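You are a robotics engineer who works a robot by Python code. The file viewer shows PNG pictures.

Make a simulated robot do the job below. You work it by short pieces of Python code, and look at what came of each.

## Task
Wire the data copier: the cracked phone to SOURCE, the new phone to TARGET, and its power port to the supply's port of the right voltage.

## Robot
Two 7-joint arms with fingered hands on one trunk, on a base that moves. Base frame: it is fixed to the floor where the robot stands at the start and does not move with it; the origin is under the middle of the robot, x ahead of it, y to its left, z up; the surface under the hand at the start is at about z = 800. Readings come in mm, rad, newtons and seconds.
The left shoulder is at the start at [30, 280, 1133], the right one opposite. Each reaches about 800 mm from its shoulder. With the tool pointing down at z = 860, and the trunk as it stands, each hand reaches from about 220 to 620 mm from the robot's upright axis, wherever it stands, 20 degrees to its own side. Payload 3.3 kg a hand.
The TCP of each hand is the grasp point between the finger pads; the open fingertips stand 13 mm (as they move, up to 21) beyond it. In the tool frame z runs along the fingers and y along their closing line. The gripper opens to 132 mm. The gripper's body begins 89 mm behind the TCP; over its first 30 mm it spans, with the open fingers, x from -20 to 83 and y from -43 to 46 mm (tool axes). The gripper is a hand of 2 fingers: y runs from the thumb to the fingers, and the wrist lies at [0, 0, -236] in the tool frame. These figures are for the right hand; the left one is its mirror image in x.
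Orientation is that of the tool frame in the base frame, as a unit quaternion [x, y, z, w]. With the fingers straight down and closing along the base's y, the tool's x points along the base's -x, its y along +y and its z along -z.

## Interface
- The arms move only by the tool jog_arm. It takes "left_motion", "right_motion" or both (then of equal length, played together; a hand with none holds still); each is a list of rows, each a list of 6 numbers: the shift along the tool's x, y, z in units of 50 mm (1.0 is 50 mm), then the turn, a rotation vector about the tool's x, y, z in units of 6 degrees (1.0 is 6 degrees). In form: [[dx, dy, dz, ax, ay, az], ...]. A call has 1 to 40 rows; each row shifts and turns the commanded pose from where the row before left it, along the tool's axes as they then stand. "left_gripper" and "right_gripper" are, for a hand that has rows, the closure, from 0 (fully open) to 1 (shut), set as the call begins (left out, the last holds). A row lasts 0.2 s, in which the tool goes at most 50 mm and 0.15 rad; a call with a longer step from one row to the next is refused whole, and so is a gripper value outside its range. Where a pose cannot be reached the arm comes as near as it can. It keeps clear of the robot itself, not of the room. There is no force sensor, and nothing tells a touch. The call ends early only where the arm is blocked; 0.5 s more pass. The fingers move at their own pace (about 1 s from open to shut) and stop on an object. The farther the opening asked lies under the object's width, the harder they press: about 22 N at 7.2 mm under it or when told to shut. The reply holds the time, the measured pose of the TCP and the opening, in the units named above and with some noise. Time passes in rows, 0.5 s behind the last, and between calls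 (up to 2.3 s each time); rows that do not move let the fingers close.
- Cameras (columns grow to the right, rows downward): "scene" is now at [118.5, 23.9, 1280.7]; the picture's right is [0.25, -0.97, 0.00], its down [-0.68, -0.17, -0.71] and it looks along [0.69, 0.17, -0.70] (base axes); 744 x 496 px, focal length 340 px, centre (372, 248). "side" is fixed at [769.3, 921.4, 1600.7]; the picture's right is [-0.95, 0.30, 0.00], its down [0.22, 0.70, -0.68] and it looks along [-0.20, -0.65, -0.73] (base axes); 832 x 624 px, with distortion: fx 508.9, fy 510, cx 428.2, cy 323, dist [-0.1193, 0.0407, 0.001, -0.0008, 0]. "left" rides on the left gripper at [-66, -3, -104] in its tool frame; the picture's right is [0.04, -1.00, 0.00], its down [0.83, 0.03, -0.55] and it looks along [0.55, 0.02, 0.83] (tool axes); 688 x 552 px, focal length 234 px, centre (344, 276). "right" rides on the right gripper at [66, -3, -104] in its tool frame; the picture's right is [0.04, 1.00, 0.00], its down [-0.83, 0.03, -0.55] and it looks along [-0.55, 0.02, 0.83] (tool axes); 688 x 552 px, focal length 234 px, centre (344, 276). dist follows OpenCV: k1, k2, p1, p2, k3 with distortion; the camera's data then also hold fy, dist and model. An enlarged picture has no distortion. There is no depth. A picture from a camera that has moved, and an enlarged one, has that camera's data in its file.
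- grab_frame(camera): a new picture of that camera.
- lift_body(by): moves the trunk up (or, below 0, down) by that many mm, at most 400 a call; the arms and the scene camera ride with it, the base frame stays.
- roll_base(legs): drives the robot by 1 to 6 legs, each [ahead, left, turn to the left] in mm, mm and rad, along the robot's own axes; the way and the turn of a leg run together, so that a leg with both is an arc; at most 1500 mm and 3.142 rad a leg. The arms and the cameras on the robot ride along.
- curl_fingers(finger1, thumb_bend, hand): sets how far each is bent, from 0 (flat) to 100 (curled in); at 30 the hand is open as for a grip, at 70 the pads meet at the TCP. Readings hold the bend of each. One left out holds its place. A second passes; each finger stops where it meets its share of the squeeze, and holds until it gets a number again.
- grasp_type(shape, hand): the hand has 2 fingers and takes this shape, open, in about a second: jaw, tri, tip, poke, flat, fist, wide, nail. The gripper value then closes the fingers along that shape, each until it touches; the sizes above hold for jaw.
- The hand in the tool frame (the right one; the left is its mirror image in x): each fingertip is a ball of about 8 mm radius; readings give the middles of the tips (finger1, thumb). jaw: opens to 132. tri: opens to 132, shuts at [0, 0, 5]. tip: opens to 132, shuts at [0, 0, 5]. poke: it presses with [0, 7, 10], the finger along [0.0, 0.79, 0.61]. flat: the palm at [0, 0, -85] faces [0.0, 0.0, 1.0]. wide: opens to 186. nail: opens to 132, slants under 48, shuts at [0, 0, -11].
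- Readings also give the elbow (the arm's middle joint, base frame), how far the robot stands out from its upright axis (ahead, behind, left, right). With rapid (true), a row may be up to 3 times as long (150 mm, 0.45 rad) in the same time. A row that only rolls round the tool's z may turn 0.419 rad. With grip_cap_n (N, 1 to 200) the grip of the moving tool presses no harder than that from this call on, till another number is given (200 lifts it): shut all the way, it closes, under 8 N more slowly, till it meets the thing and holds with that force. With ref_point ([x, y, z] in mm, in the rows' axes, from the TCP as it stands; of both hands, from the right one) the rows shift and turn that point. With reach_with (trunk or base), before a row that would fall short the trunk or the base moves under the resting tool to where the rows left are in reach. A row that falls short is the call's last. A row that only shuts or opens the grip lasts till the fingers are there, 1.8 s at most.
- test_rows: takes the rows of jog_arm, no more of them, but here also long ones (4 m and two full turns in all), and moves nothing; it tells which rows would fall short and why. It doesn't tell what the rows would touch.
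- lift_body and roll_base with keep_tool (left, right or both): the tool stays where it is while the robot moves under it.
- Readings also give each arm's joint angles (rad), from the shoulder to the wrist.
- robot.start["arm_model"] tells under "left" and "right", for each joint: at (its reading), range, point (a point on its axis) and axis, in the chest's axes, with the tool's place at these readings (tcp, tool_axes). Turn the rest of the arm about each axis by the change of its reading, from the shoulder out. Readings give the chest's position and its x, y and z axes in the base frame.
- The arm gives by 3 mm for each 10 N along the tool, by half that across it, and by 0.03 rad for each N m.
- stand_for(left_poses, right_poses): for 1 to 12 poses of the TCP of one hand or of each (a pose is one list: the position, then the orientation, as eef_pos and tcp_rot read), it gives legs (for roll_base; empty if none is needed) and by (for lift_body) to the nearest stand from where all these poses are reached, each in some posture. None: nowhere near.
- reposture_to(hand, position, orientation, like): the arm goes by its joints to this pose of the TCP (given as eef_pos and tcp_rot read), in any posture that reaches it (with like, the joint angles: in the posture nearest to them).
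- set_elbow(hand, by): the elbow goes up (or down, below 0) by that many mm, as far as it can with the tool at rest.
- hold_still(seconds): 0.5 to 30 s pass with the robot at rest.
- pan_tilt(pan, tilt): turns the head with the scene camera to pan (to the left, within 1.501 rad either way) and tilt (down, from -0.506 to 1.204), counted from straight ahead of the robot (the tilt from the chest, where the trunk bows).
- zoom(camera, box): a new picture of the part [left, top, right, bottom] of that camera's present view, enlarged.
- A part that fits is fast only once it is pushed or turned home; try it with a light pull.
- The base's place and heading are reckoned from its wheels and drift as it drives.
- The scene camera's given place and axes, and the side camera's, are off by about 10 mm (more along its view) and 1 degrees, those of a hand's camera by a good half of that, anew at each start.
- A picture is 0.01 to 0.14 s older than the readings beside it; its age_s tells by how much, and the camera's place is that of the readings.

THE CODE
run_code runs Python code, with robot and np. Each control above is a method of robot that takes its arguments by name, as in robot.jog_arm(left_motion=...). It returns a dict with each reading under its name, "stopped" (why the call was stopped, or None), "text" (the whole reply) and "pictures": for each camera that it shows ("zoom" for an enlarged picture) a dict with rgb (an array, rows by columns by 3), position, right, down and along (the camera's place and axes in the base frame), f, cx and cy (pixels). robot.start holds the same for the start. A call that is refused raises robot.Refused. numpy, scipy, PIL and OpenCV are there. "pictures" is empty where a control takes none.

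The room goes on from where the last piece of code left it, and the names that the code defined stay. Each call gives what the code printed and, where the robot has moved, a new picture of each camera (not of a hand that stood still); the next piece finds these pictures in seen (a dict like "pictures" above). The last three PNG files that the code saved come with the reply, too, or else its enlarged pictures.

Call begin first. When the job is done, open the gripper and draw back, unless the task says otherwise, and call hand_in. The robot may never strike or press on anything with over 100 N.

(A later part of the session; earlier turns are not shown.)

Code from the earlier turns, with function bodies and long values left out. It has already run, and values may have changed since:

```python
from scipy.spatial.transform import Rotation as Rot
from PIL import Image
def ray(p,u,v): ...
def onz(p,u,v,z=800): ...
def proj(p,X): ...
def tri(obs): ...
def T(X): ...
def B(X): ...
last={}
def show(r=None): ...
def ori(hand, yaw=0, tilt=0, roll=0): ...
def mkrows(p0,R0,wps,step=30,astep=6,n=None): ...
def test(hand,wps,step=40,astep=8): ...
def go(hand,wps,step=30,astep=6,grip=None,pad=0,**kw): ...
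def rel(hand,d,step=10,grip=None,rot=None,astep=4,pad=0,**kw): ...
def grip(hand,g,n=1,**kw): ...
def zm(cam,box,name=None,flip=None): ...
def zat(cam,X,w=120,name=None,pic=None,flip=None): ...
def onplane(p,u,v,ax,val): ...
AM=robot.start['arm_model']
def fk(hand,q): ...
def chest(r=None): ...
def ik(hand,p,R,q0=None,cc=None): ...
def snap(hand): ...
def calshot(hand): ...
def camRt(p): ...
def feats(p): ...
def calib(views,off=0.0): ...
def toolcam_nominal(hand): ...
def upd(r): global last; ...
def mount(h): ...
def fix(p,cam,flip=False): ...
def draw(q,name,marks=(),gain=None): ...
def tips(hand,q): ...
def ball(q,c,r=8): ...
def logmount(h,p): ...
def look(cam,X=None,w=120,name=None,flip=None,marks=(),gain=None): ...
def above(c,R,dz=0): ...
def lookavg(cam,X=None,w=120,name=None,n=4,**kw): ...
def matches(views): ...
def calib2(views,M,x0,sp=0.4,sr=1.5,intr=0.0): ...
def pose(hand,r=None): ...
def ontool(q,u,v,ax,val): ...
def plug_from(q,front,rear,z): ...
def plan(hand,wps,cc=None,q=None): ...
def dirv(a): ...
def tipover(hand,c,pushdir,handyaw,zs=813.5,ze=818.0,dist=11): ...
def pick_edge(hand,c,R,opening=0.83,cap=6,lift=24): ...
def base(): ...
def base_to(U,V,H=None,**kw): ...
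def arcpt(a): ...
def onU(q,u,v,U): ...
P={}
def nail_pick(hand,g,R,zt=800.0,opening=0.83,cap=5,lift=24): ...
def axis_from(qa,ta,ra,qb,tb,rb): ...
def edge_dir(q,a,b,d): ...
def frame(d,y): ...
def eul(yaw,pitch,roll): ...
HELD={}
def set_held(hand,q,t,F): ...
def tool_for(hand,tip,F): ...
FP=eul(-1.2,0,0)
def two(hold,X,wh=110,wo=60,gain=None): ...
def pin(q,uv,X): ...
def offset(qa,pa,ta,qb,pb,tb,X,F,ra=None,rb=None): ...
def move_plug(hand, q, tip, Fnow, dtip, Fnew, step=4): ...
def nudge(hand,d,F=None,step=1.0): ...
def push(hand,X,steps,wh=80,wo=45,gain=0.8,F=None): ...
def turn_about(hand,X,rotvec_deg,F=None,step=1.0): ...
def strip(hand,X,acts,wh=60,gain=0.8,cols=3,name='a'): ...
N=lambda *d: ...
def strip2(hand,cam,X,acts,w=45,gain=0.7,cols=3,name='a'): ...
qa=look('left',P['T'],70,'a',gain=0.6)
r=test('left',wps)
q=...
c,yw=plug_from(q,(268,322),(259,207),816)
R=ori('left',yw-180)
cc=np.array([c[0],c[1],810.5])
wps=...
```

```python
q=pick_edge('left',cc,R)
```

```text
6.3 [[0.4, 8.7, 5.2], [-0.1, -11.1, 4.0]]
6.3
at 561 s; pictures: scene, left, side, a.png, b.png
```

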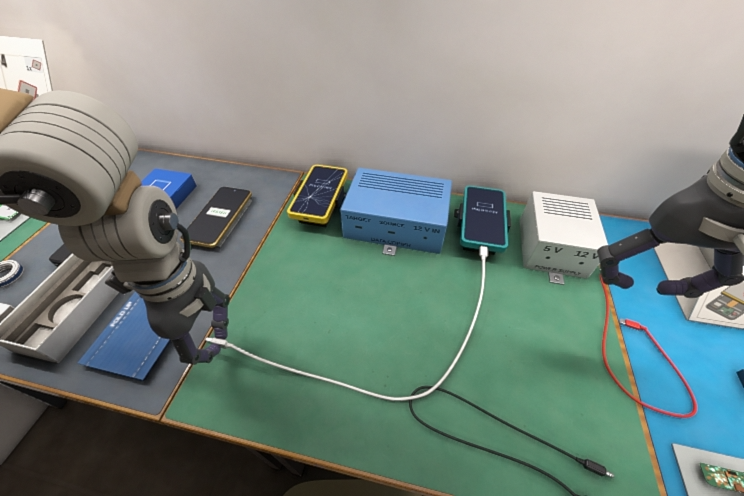

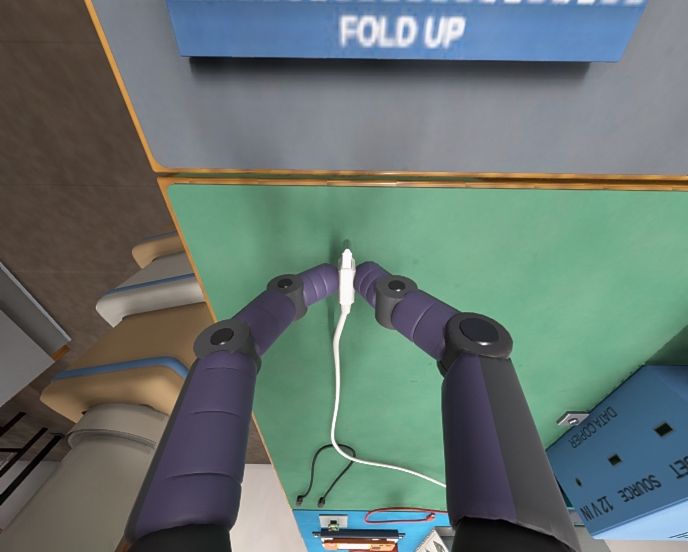

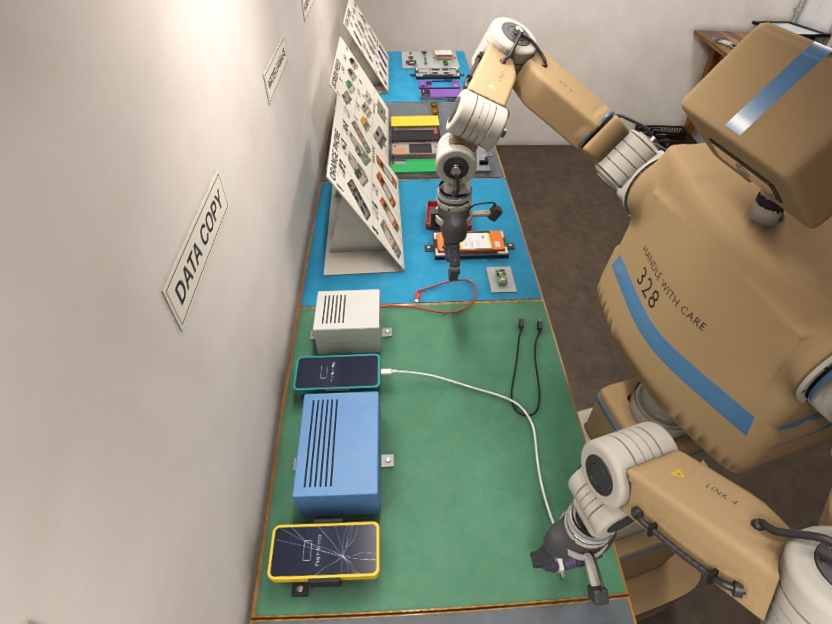

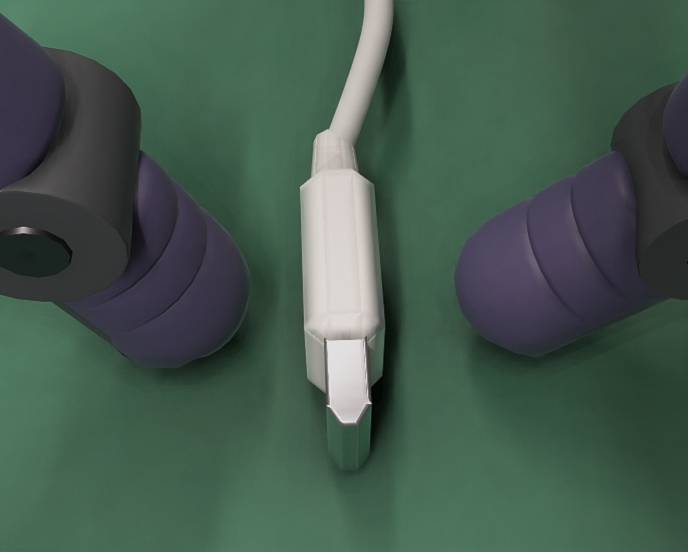

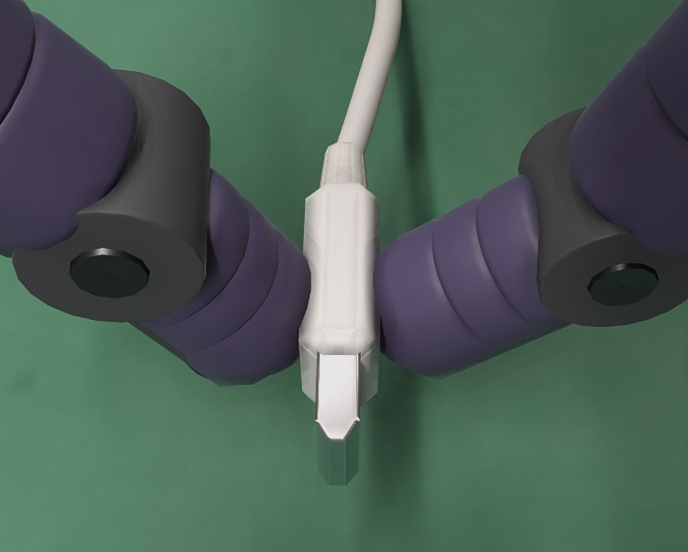

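```python
Rf=ori('left',-165); Rr=ori('left',-165,0,65)
wps=[([380,815,850],ori('left',-125)),([445,760,855],Rf),(above([445,755,855],Rr),Rr),(above([445,755,838],Rr),Rr)]
r=test('left',wps)
if 'every row' in r['text']:
    go('left',wps,step=15,astep=5)
    q=look('left',[445,755,838],200,'a',gain=0.9)
    qs=look('scene',[445,755,830],150,'b')
show()
```

```text
every row is in reach
left fingertips at the last pose, as now bent (base frame): [[616.0, 627.0, 829.0], [616.0, 620.0, 848.0]]
left T [441.8 759.7 838.4] x [-0.966, -0.257, -0.001] z [0.233, -0.876, -0.421] open 4.8 q [1.346, 0.716, -1.936, 1.412, -0.113, 0.654, -2.114] elb [ 181.  1063.1 1092.4]
right T [429.3 330.2 959.9] x [-1.0, 0.004, -0.002] z [0.002, -0.004, -1.0] open 27.2 q [2.337, 0.778, -2.149, 2.098, -1.295, 0.41, 1.438] elb [ 324.3  152.2 1303.2]
t 568.0 base [ 27.9 571.3] 12.03 chest [  38.7  570.1 1163.3] travel [-444.0, 317.0]
at 568 s; pictures: scene, left, side, a.png, b.png
```

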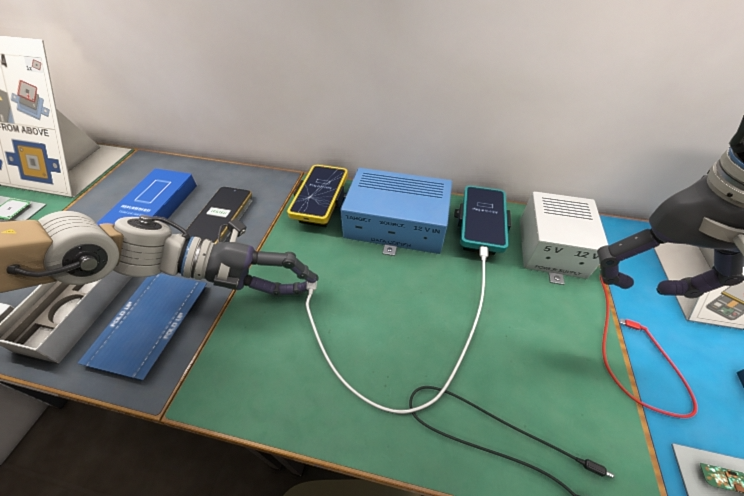

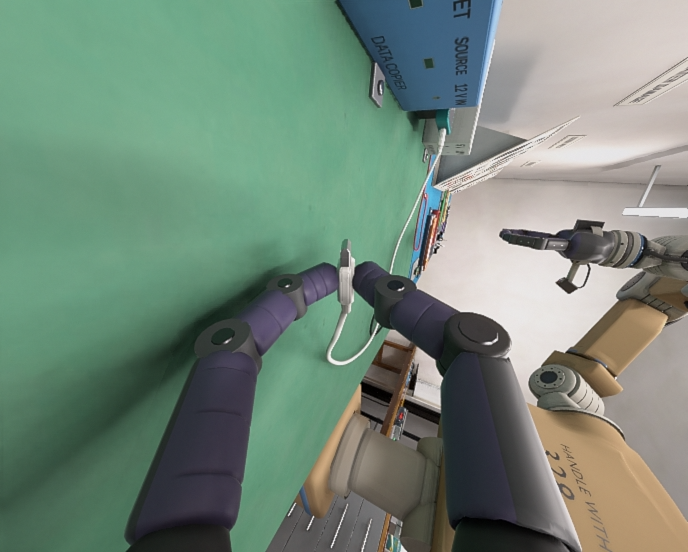

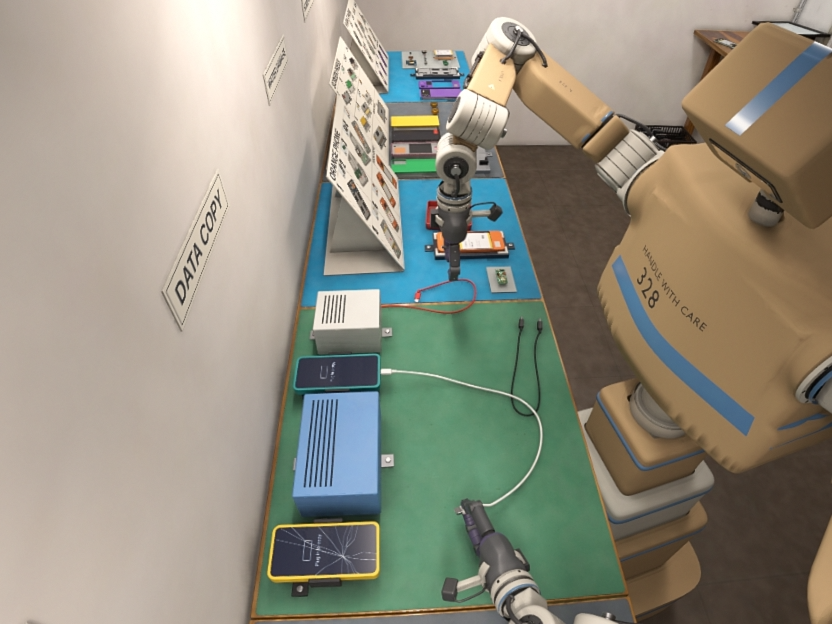

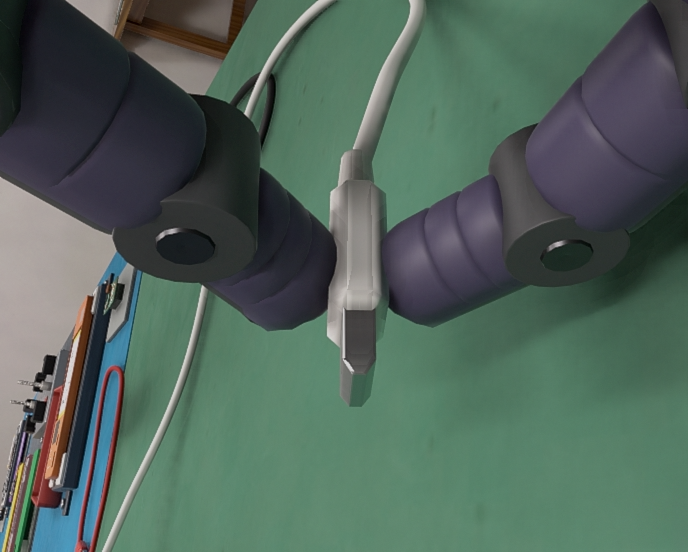

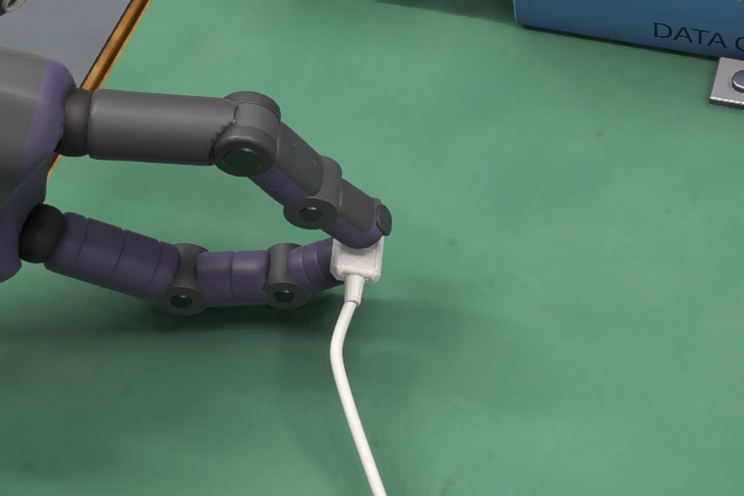

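```python
grip('left',0.86,n=4)
q1=look('scene',[445,745,820],150)
d=-Rr[:,2].copy(); d[2]=0; d/=np.linalg.norm(d)
rel('left',d*25,step=5)
q2=look('scene',[445,745,820],150)
Image.fromarray(np.hstack([q1['rgb'],q2['rgb']])).save('a.png')
q=look('left',[450,725,805],200,'b',gain=0.9)
```

```text
at 571 s; pictures: scene, left, side, a.png, b.png
```

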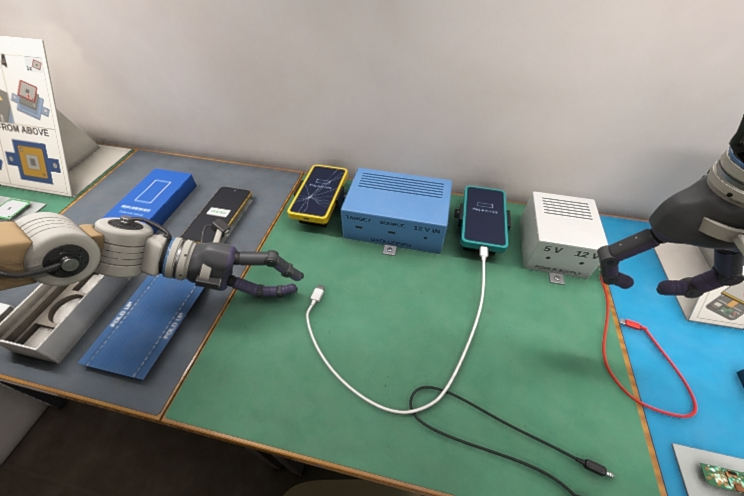

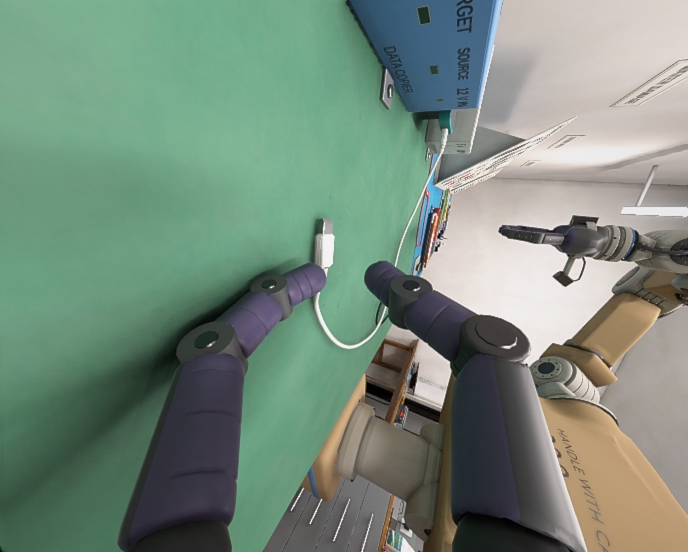

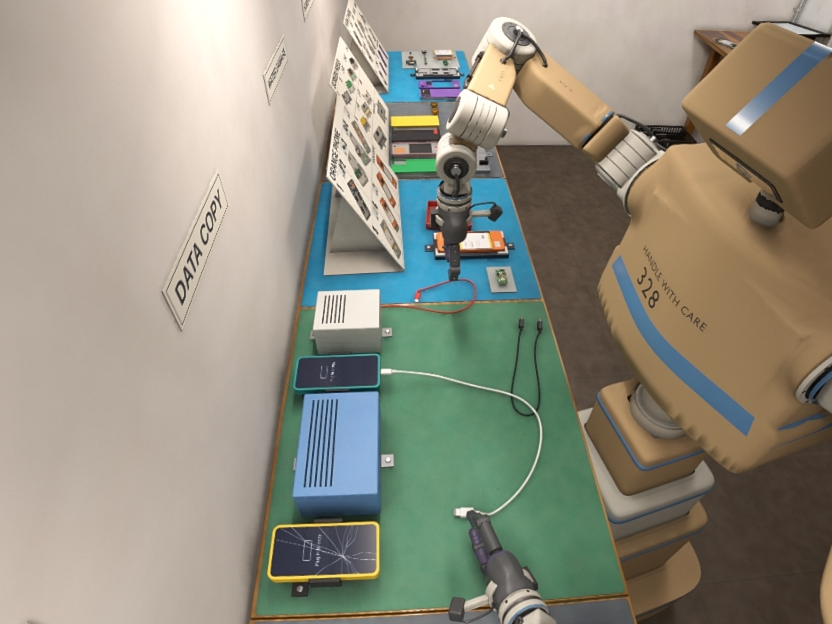

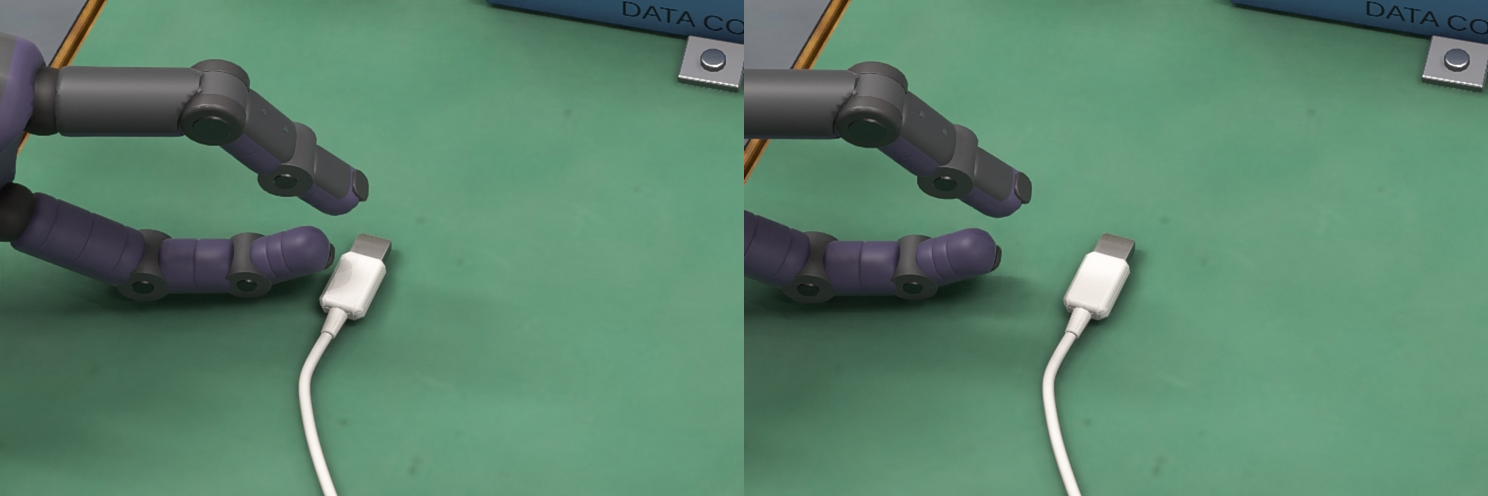

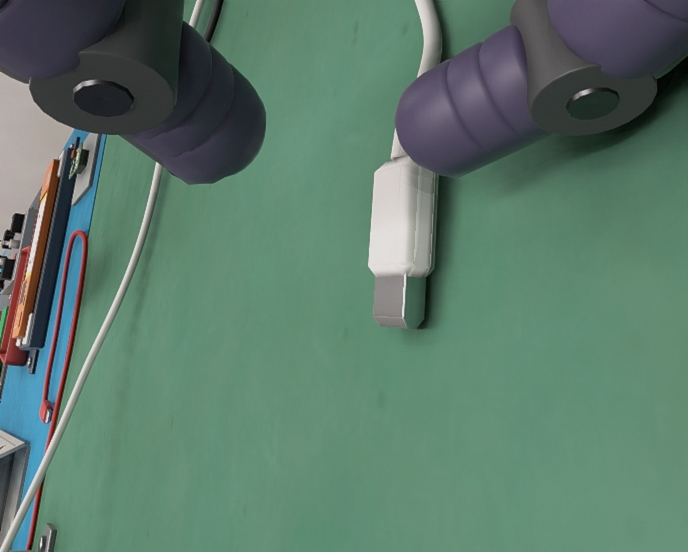

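```python
c0,y0=plug_from(q,(386,272),(398,165),808.5)
p,R=pose('left')
wps=[(p+[0,0,50],R),([430,770,900],ori('left',-165)),([430,760,900],ori('left',-85)),([c0[0],c0[1],870],ori('left',y0))]
r=test('left',wps)
if 'every row' in r['text']:
    go('left',wps,step=35,astep=8)
    upd(robot.grasp_type(shape='nail',hand='left'))
    grip('left',0.75,n=4)
    go('left',[([c0[0],c0[1],835],ori('left',y0))],step=15)
    q=look('left',[c0[0],c0[1],806],140,'a',gain=1.0)
show()
```

```text
front [452.9 750.5 808.5] rear [432.4 753.2 808.5] len 20.7 yaw -7.6
every row is in reach
left fingertips at the last pose, as now bent (base frame): [[607.0, 603.0, 865.0], [620.0, 636.0, 866.0]]
left T [442.  751.8 835.6] x [0.991, -0.135, -0.004] z [-0.004, -0.002, -1.0] open 33.4 q [1.782, -0.019, -2.025, 1.223, -1.192, 0.316, 0.923] elb [ 286.2  878.6 1199.8]
right T [429.1 329.2 959.6] x [-1.0, 0.004, -0.002] z [0.002, -0.004, -1.0] open 27.2 q [2.339, 0.778, -2.147, 2.1, -1.297, 0.412, 1.438] elb [ 326.   150.9 1301.9]
t 583.4 base [ 27.9 571.3] 12.03 chest [  39.3  569.6 1162.4] travel [-444.0, 317.0]
at 583 s; pictures: scene, left, side, a.png
```

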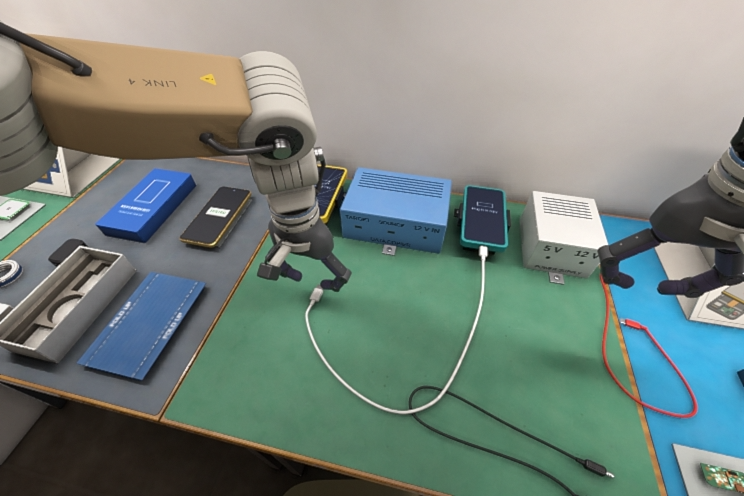

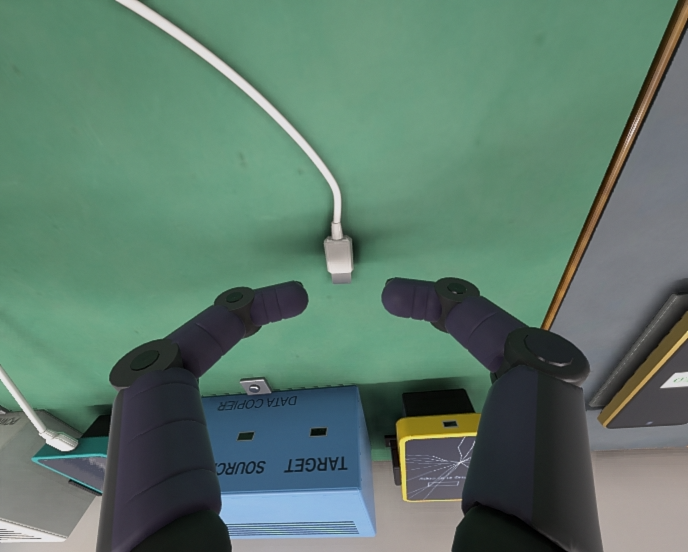

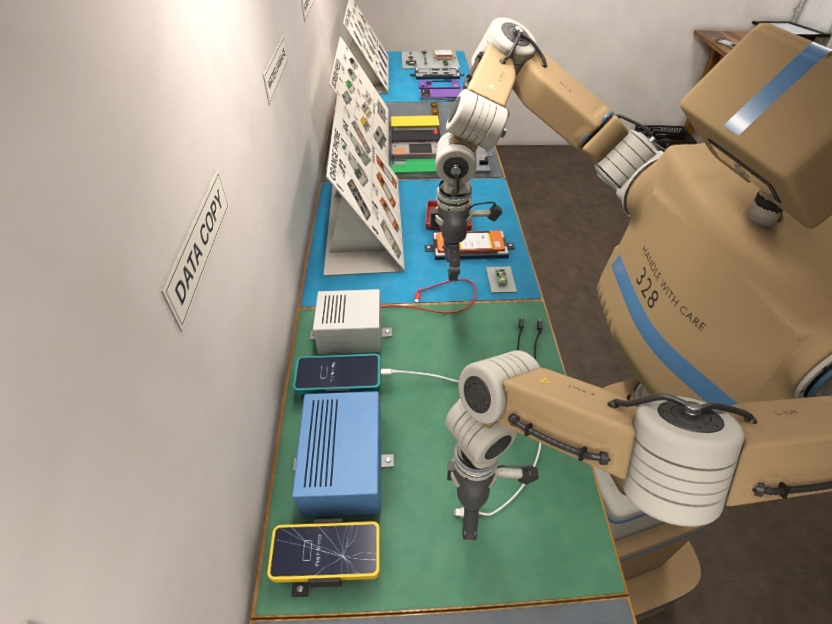

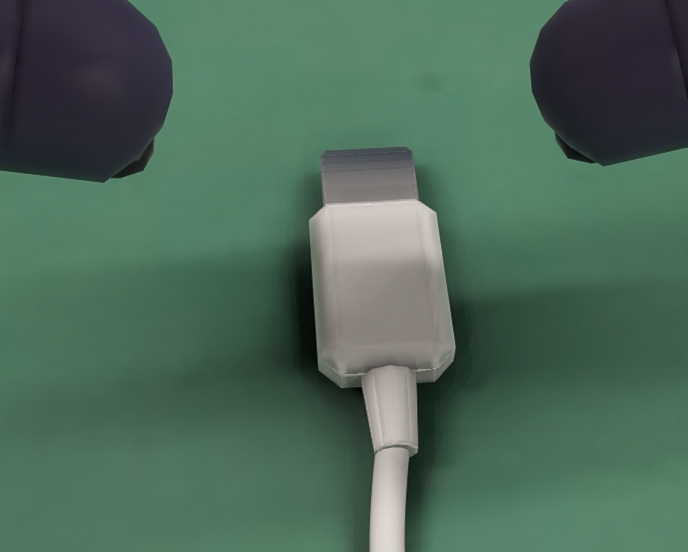

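```python
c,yw=plug_from(q,(372,202),(386,347),808.5)
c2,y2=plug_from(q,(373,216.5),(386.5,361),806)
yw=(yw+y2)/2
fr=onz(q,372,201,z=807.5); print(fr)
g=(c+c2)/2; g=g+dirv(yw)*((fr-g)@dirv(yw)-13.5); print(g,yw)
q=nail_pick('left',g,ori('left',yw),zt=796.3,opening=0.8)
```

```text
front [451.  746.9 808.5] rear [431.3 749.  808.5] len 19.8 yaw -6.1
front [450.4 746.8 806. ] rear [430.7 749.  806. ] len 19.9 yaw -6.2
[451.8 746.7 807.5]
[438.4 748.2 807.2] -6.1485589836556525
down [439.7 748.6 796.4] [[0.0, 20.5, -11.2], [0.1, -20.7, -12.0]]
shut [440.7 747.4 796.5] 14.3 [[0.0, 12.5, -13.0], [-0.3, -16.0, -12.3]]
13.2 [[-0.1, 13.4, -10.7], [-0.3, -16.0, -12.3]]
at 588 s; pictures: scene, left, side, a.png, b.png, c.png
```

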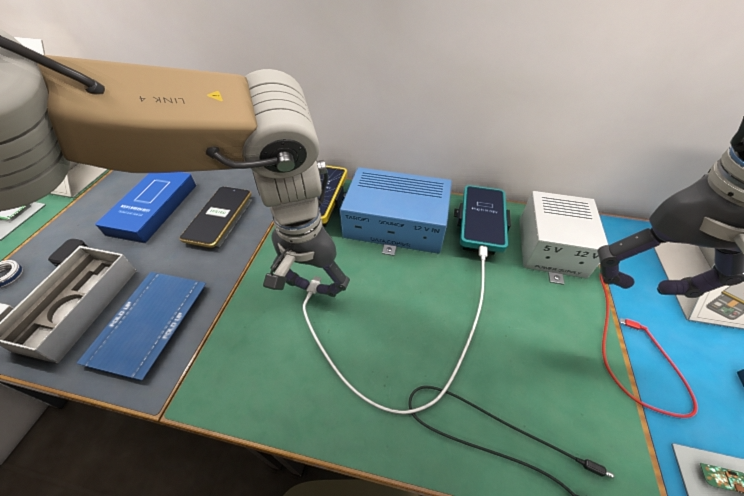

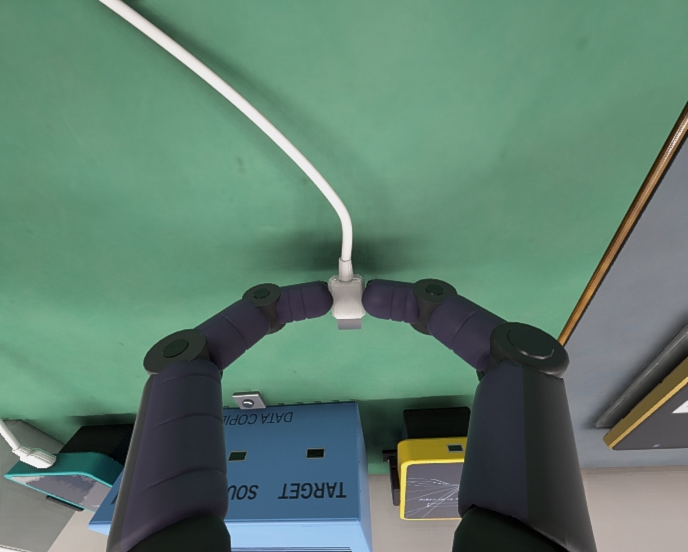

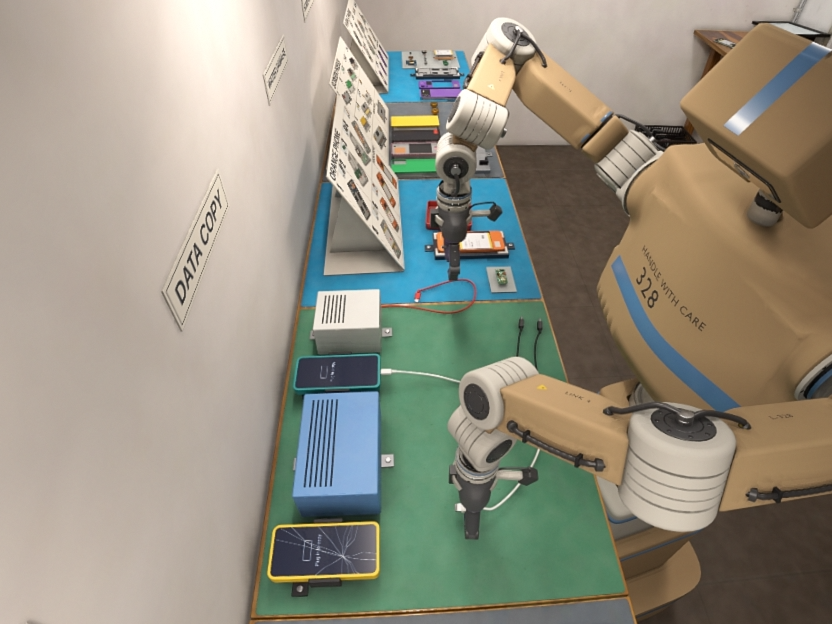

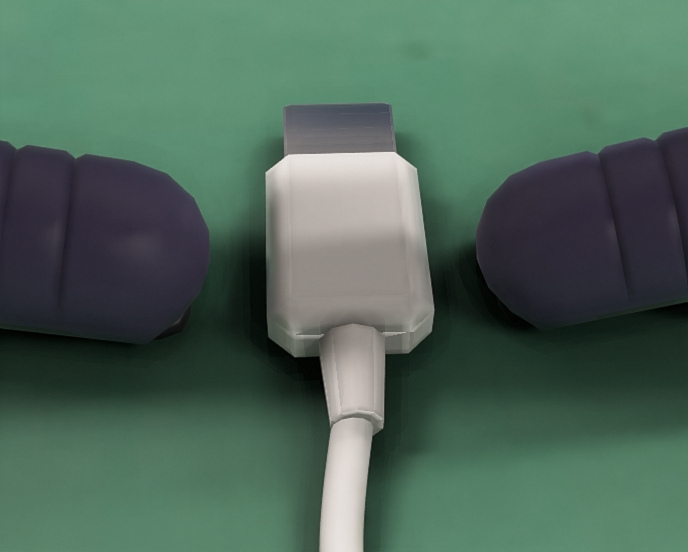

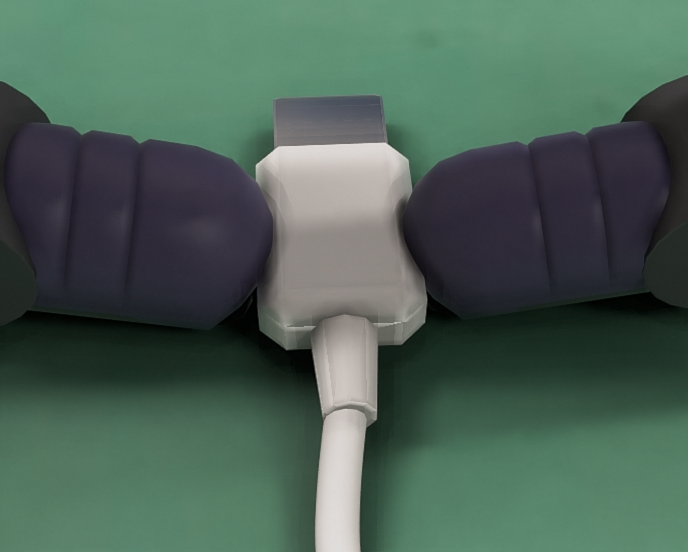

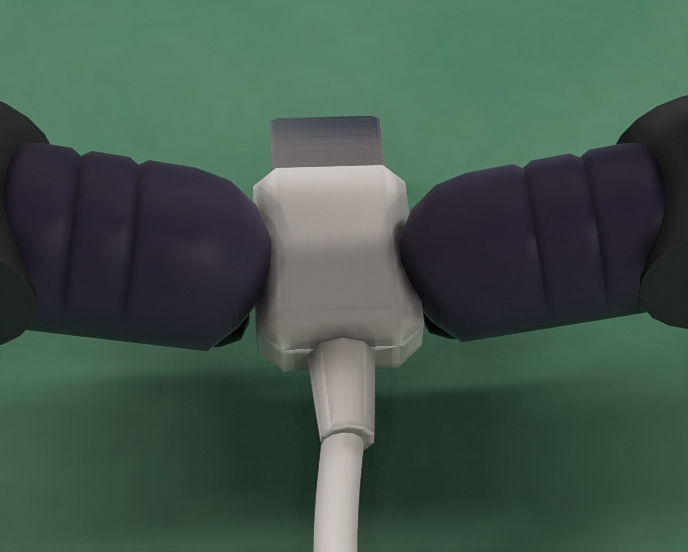

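```python
grip('left',1.0,n=4,grip_cap_n=12)
print(last['left_opening'])
PT=np.array([578.3,706.5,840.5])
HELD['left']=(np.array([24.0,0,-8.0]),None)
Rl=ori('left',-1.2)
go('left',[([480,725,838],Rl),(PT-FP@[24+15,0,8],Rl)],step=15)
upd(robot.grasp_type(shape='jaw',hand='right'))
Rr=ori('right',53,58)
wps=[([450,480,930],ori('right',40,40)),([505,605,880],Rr),([508,611,842],Rr)]
r=test('right',wps)
if 'every row' in r['text']:
    go('right',wps,step=30,grip=0.58)
    qa,qb=two('left',PT+[-12,0,0],130,75)
show()
```

```text
11.5
NOTE ["left hand out of reach, approached as far as the arm can: row 5 (row 5: the arm would meet the robot's body; short by 8.0 mm and 0.0 rad)"]
every row is in reach
right fingertips at the last pose, as now bent (base frame): [[600.0, 528.0, 839.0], [691.0, 415.0, 839.0]]
tip by readings [508.49, 724.12, 846.95]
left T [483.7 724.6 838.7] x [1.0, -0.026, -0.002] z [-0.002, 0.002, -1.0] open 11.4 q [1.74, -0.279, -2.161, 0.73, -1.22, 0.543, 0.836] elb [ 282.9  802.7 1180.9]
right T [506.7 611.8 842.6] x [-0.319, -0.429, -0.845] z [0.508, 0.676, -0.534] open 55.4 q [1.396, 0.59, -2.025, 1.934, 0.044, -0.668, -0.04] elb [ 383.5  211.5 1098.6]
t 596.0 base [ 27.9 571.2] 12.03 chest [  38.8  569.4 1160.8] travel [-444.0, 317.0]
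at 596 s; pictures: scene, right, left, side, a.png, b.png
```

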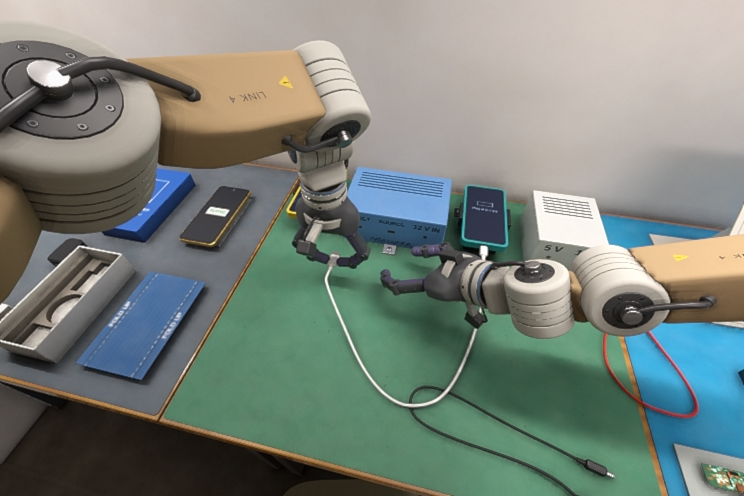

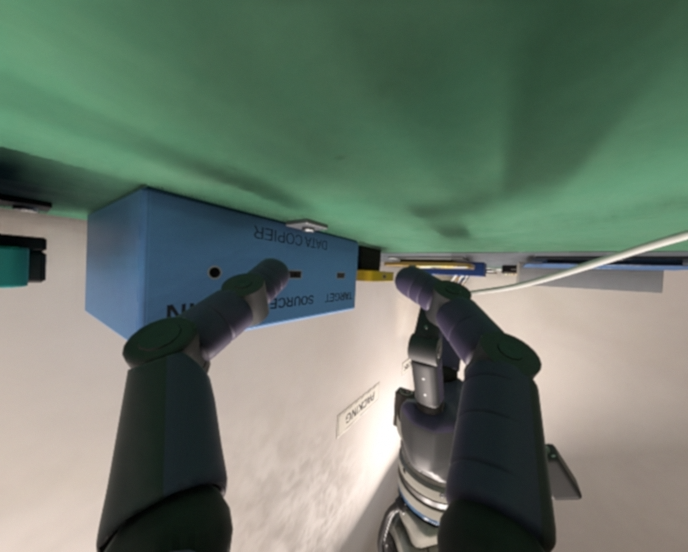

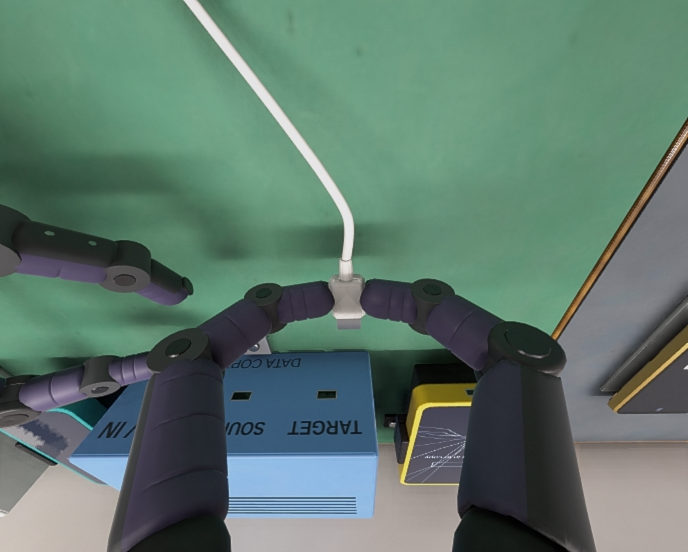

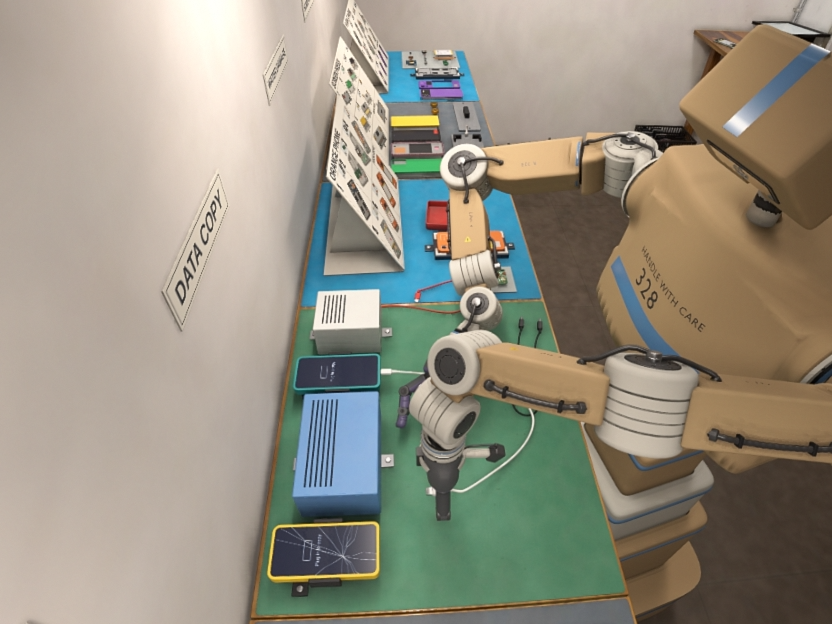

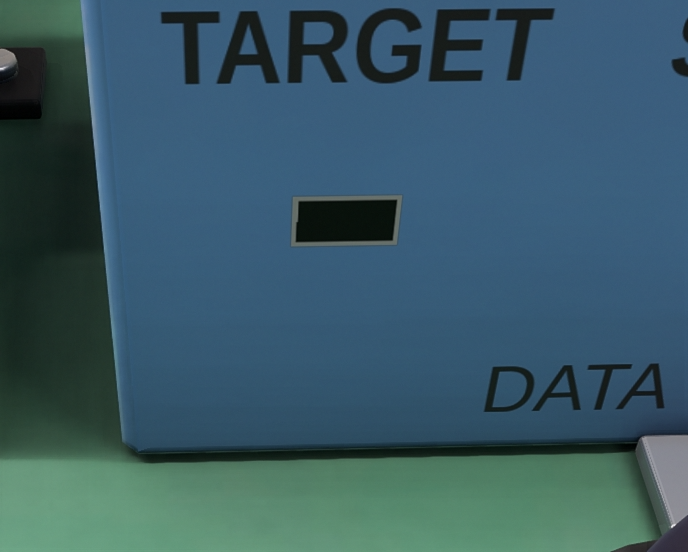

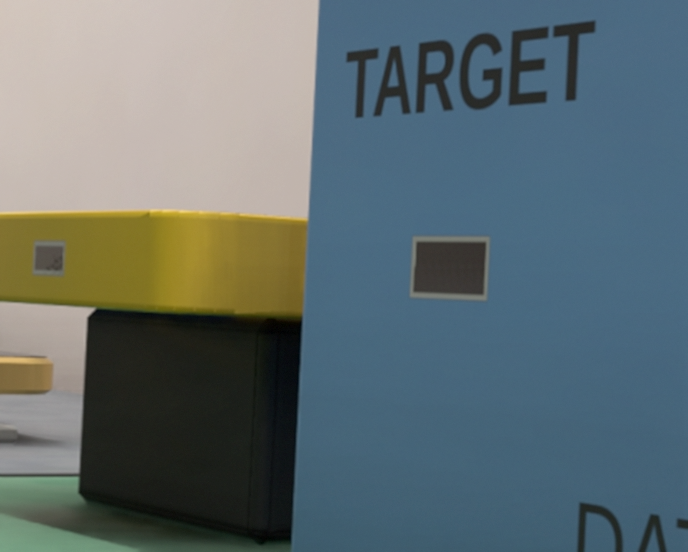

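```python
print([ (j['range']) for j in robot.start['arm_model']['left']['joints']] if 'joints' in robot.start['arm_model']['left'] else robot.start['arm_model']['left'].keys())
PT,e=tri([(qa,346.5,220.5),(qb,450,268)]); print(PT,e)
```

```text
dict_keys(['at', 'range', 'point', 'axis', 'slides', 'tcp', 'tool_axes'])
[578.6 704.7 841.5] [0.6 0.6]
at 596 s; pictures: none, as the robot has not moved
```

```python
print(np.round(AM['left']['range'],2).tolist(), np.round(AM['right']['range'],2).tolist())
def cc_at(U,V,H,dz=0):
    c,C=chest(); u,v,h=base(); Rz=Rot.from_euler('z',H-h,degrees=True).as_matrix()
    return np.array([U,V,0])+Rz@(c-np.array([u,v,0]))+[0,0,dz],Rz@C
for st in [(28,571,0),(28,571,-8),(28,520,0),(28,520,-5),(28,480,0)]:
    cc=cc_at(*st); print('stand',st)
    plan('left',[([560,705,833],Rl),([560,643,833],Rl),([565,808,833],Rl)],cc)
    plan('right',[([508,611,842],Rr),([508,550,842],Rr),([508,714,842],Rr)],cc)
```

```text
[[-1.15, 2.97], [-0.4, 2.57], [-2.57, 2.57], [0.03, 2.51], [-1.47, 1.47], [-2.01, 2.01], [-3.0, 3.0]] [[-1.15, 2.97], [-0.4, 2.57], [-2.57, 2.57], [0.03, 2.51], [-1.47, 1.47], [-2.01, 2.01], [-3.0, 3.0]]
stand (28, 571, 0)
[560 705 833] 2.9 [1.68, -0.24, -2.54, 0.49, -1.02, 0.87, 0.94] elb [ 334.  759. 1158.] wr [ 556.  707. 1069.]
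[560 643 833] 13.7 [1.68, -0.35, -2.54, 0.48, -0.96, 0.85, 1.09] elb [ 324.  730. 1157.] wr [ 542.  653. 1070.]
[565 808 833] 0.0 [1.76, 0.03, -2.52, 0.73, -0.95, 0.77, 0.86] elb [ 347.  837. 1183.] wr [ 565.  808. 1069.]
[508 611 842] 0.0 [1.4, 0.32, -1.98, 1.66, -0.06, -0.46, 0.0] elb [ 330.  218. 1091.] wr [387. 451. 967.]
[508 550 842] 0.0 [1.42, 0.51, -2.02, 1.77, -0.01, -0.39, -0.07] elb [ 313.  166. 1099.] wr [387. 390. 967.]
[508 714 842] 0.0 [1.34, -0.01, -1.89, 1.37, -0.17, -0.48, 0.07] elb [ 332.  314. 1076.] wr [387. 554. 967.]
stand (28, 571, -8)
[560 705 833] 0.0 [1.73, 0.11, -2.12, 0.87, -1.23, 0.43, 0.92] elb [ 383.  807. 1182.] wr [ 560.  705. 1069.]
[560 643 833] 0.0 [1.71, -0.15, -2.32, 0.62, -1.15, 0.67, 0.99] elb [ 367.  736. 1170.] wr [ 560.  643. 1069.]
[565 808 833] 0.0 [1.82, 0.37, -2.29, 1.09, -1.08, 0.47, 0.88] elb [ 379.  884. 1203.] wr [ 565.  808. 1069.]
[508 611 842] 0.0 [1.4, 0.14, -1.96, 1.48, -0.1, -0.32, -0.0] elb [ 292.  230. 1089.] wr [387. 451. 967.]
[508 550 842] 0.0 [1.42, 0.32, -1.99, 1.59, -0.06, -0.26, -0.06] elb [ 279.  179. 1097.] wr [387. 390. 967.]
[508 714 842] 0.0 [1.34, -0.19, -1.9, 1.16, -0.19, -0.32, 0.04] elb [ 291.  328. 1076.] wr [387. 554. 967.]
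stand (28, 520, 0)
[560 705 833] 0.0 [1.7, -0.11, -2.43, 0.56, -1.1, 0.77, 0.8] elb [ 343.  744. 1165.] wr [ 560.  705. 1069.]
[560 643 833] 4.5 [1.68, -0.26, -2.54, 0.49, -1.01, 0.87, 0.97] elb [ 333.  703. 1158.] wr [ 554.  646. 1069.]
[565 808 833] 0.0 [1.76, 0.13, -2.51, 0.73, -0.97, 0.76, 0.74] elb [ 346.  816. 1182.] wr [ 565.  808. 1069.]
[508 611 842] 0.0 [1.38, 0.16, -1.93, 1.54, -0.12, -0.49, 0.05] elb [ 335.  213. 1083.] wr [387. 451. 967.]
[508 550 842] 0.0 [1.4, 0.36, -1.97, 1.68, -0.06, -0.45, -0.02] elb [ 327.  157. 1091.] wr [387. 390. 967.]
[508 714 842] 0.0 [1.31, -0.19, -1.86, 1.14, -0.21, -0.44, 0.07] elb [ 320.  315. 1071.] wr [387. 554. 967.]
stand (28, 520, -5)
[560 705 833] 0.0 [1.73, 0.14, -2.16, 0.85, -1.21, 0.47, 0.82] elb [ 371.  784. 1183.] wr [ 560.  705. 1069.]
[560 643 833] 0.0 [1.71, -0.08, -2.27, 0.65, -1.18, 0.62, 0.89] elb [ 363.  721. 1172.] wr [ 560.  643. 1069.]
[565 808 833] 0.0 [1.78, 0.36, -2.28, 0.93, -1.12, 0.51, 0.7] elb [ 364.  849. 1193.] wr [ 565.  808. 1069.]
[508 611 842] 0.0 [1.37, 0.05, -1.93, 1.42, -0.14, -0.4, 0.03] elb [ 310.  220. 1082.] wr [387. 451. 967.]
[508 550 842] 0.0 [1.4, 0.24, -1.96, 1.57, -0.09, -0.37, -0.02] elb [ 304.  164. 1090.] wr [387. 390. 967.]
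[508 714 842] 0.0 [1.3, -0.31, -1.88, 0.99, -0.21, -0.33, 0.05] elb [ 292.  325. 1071.] wr [387. 554. 967.]
stand (28, 480, 0)
[560 705 833] 0.0 [1.71, 0.0, -2.35, 0.61, -1.15, 0.68, 0.7] elb [ 347.  736. 1170.] wr [ 560.  705. 1069.]
[560 643 833] 0.0 [1.68, -0.18, -2.51, 0.5, -1.06, 0.84, 0.86] elb [ 339.  685. 1160.] wr [ 560.  643. 1069.]
[565 808 833] 0.0 [1.73, 0.19, -2.51, 0.66, -1.01, 0.78, 0.62] elb [ 345.  793. 1176.] wr [ 565.  808. 1069.]
[508 611 842] 0.0 [1.35, 0.03, -1.9, 1.41, -0.16, -0.49, 0.07] elb [ 334.  211. 1077.] wr [387. 451. 967.]
[508 550 842] 0.0 [1.38, 0.23, -1.93, 1.59, -0.1, -0.48, 0.02] elb [ 333.  153. 1084.] wr [387. 390. 967.]
[508 714 842] 0.0 [1.28, -0.35, -1.85, 0.91, -0.23, -0.37, 0.06] elb [ 301.  320. 1068.] wr [387. 554. 967.]
at 596 s; pictures: none, as the robot has not moved
```

```python
rel('right',[0,0,25],step=15)
base_to(28,535,None,keep_tool='both'); print(last['stopped'])
base_to(28,535,-6.5,keep_tool='both'); print(last['stopped'])
show()
qa=look('left',PT,130,'a'); qb=look('right',PT,75,'b')
```

```text
base [ 27.1 531.5  11.9]
None
base [ 24.2 537.2  -6.7]
None
left T [482.2 728.4 838.7] x [1.0, -0.028, -0.002] z [-0.002, -0.002, -1.0] open 11.4 q [1.763, 0.476, -1.915, 1.571, -1.295, 0.138, 1.176] elb [ 364.2  890.2 1195.8]
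right T [507.9 612.9 867.7] x [-0.315, -0.433, -0.844] z [0.508, 0.674, -0.536] open 55.4 q [1.429, 0.103, -1.894, 1.524, -0.195, -0.408, 0.056] elb [ 306.8  221.2 1100.7]
t 601.7 base [ 24.2 537.2] -6.71 chest [  39.8  535.4 1162.5] travel [-445.0, 316.0]
at 602 s; pictures: scene, right, left, side, a.png, b.png
```

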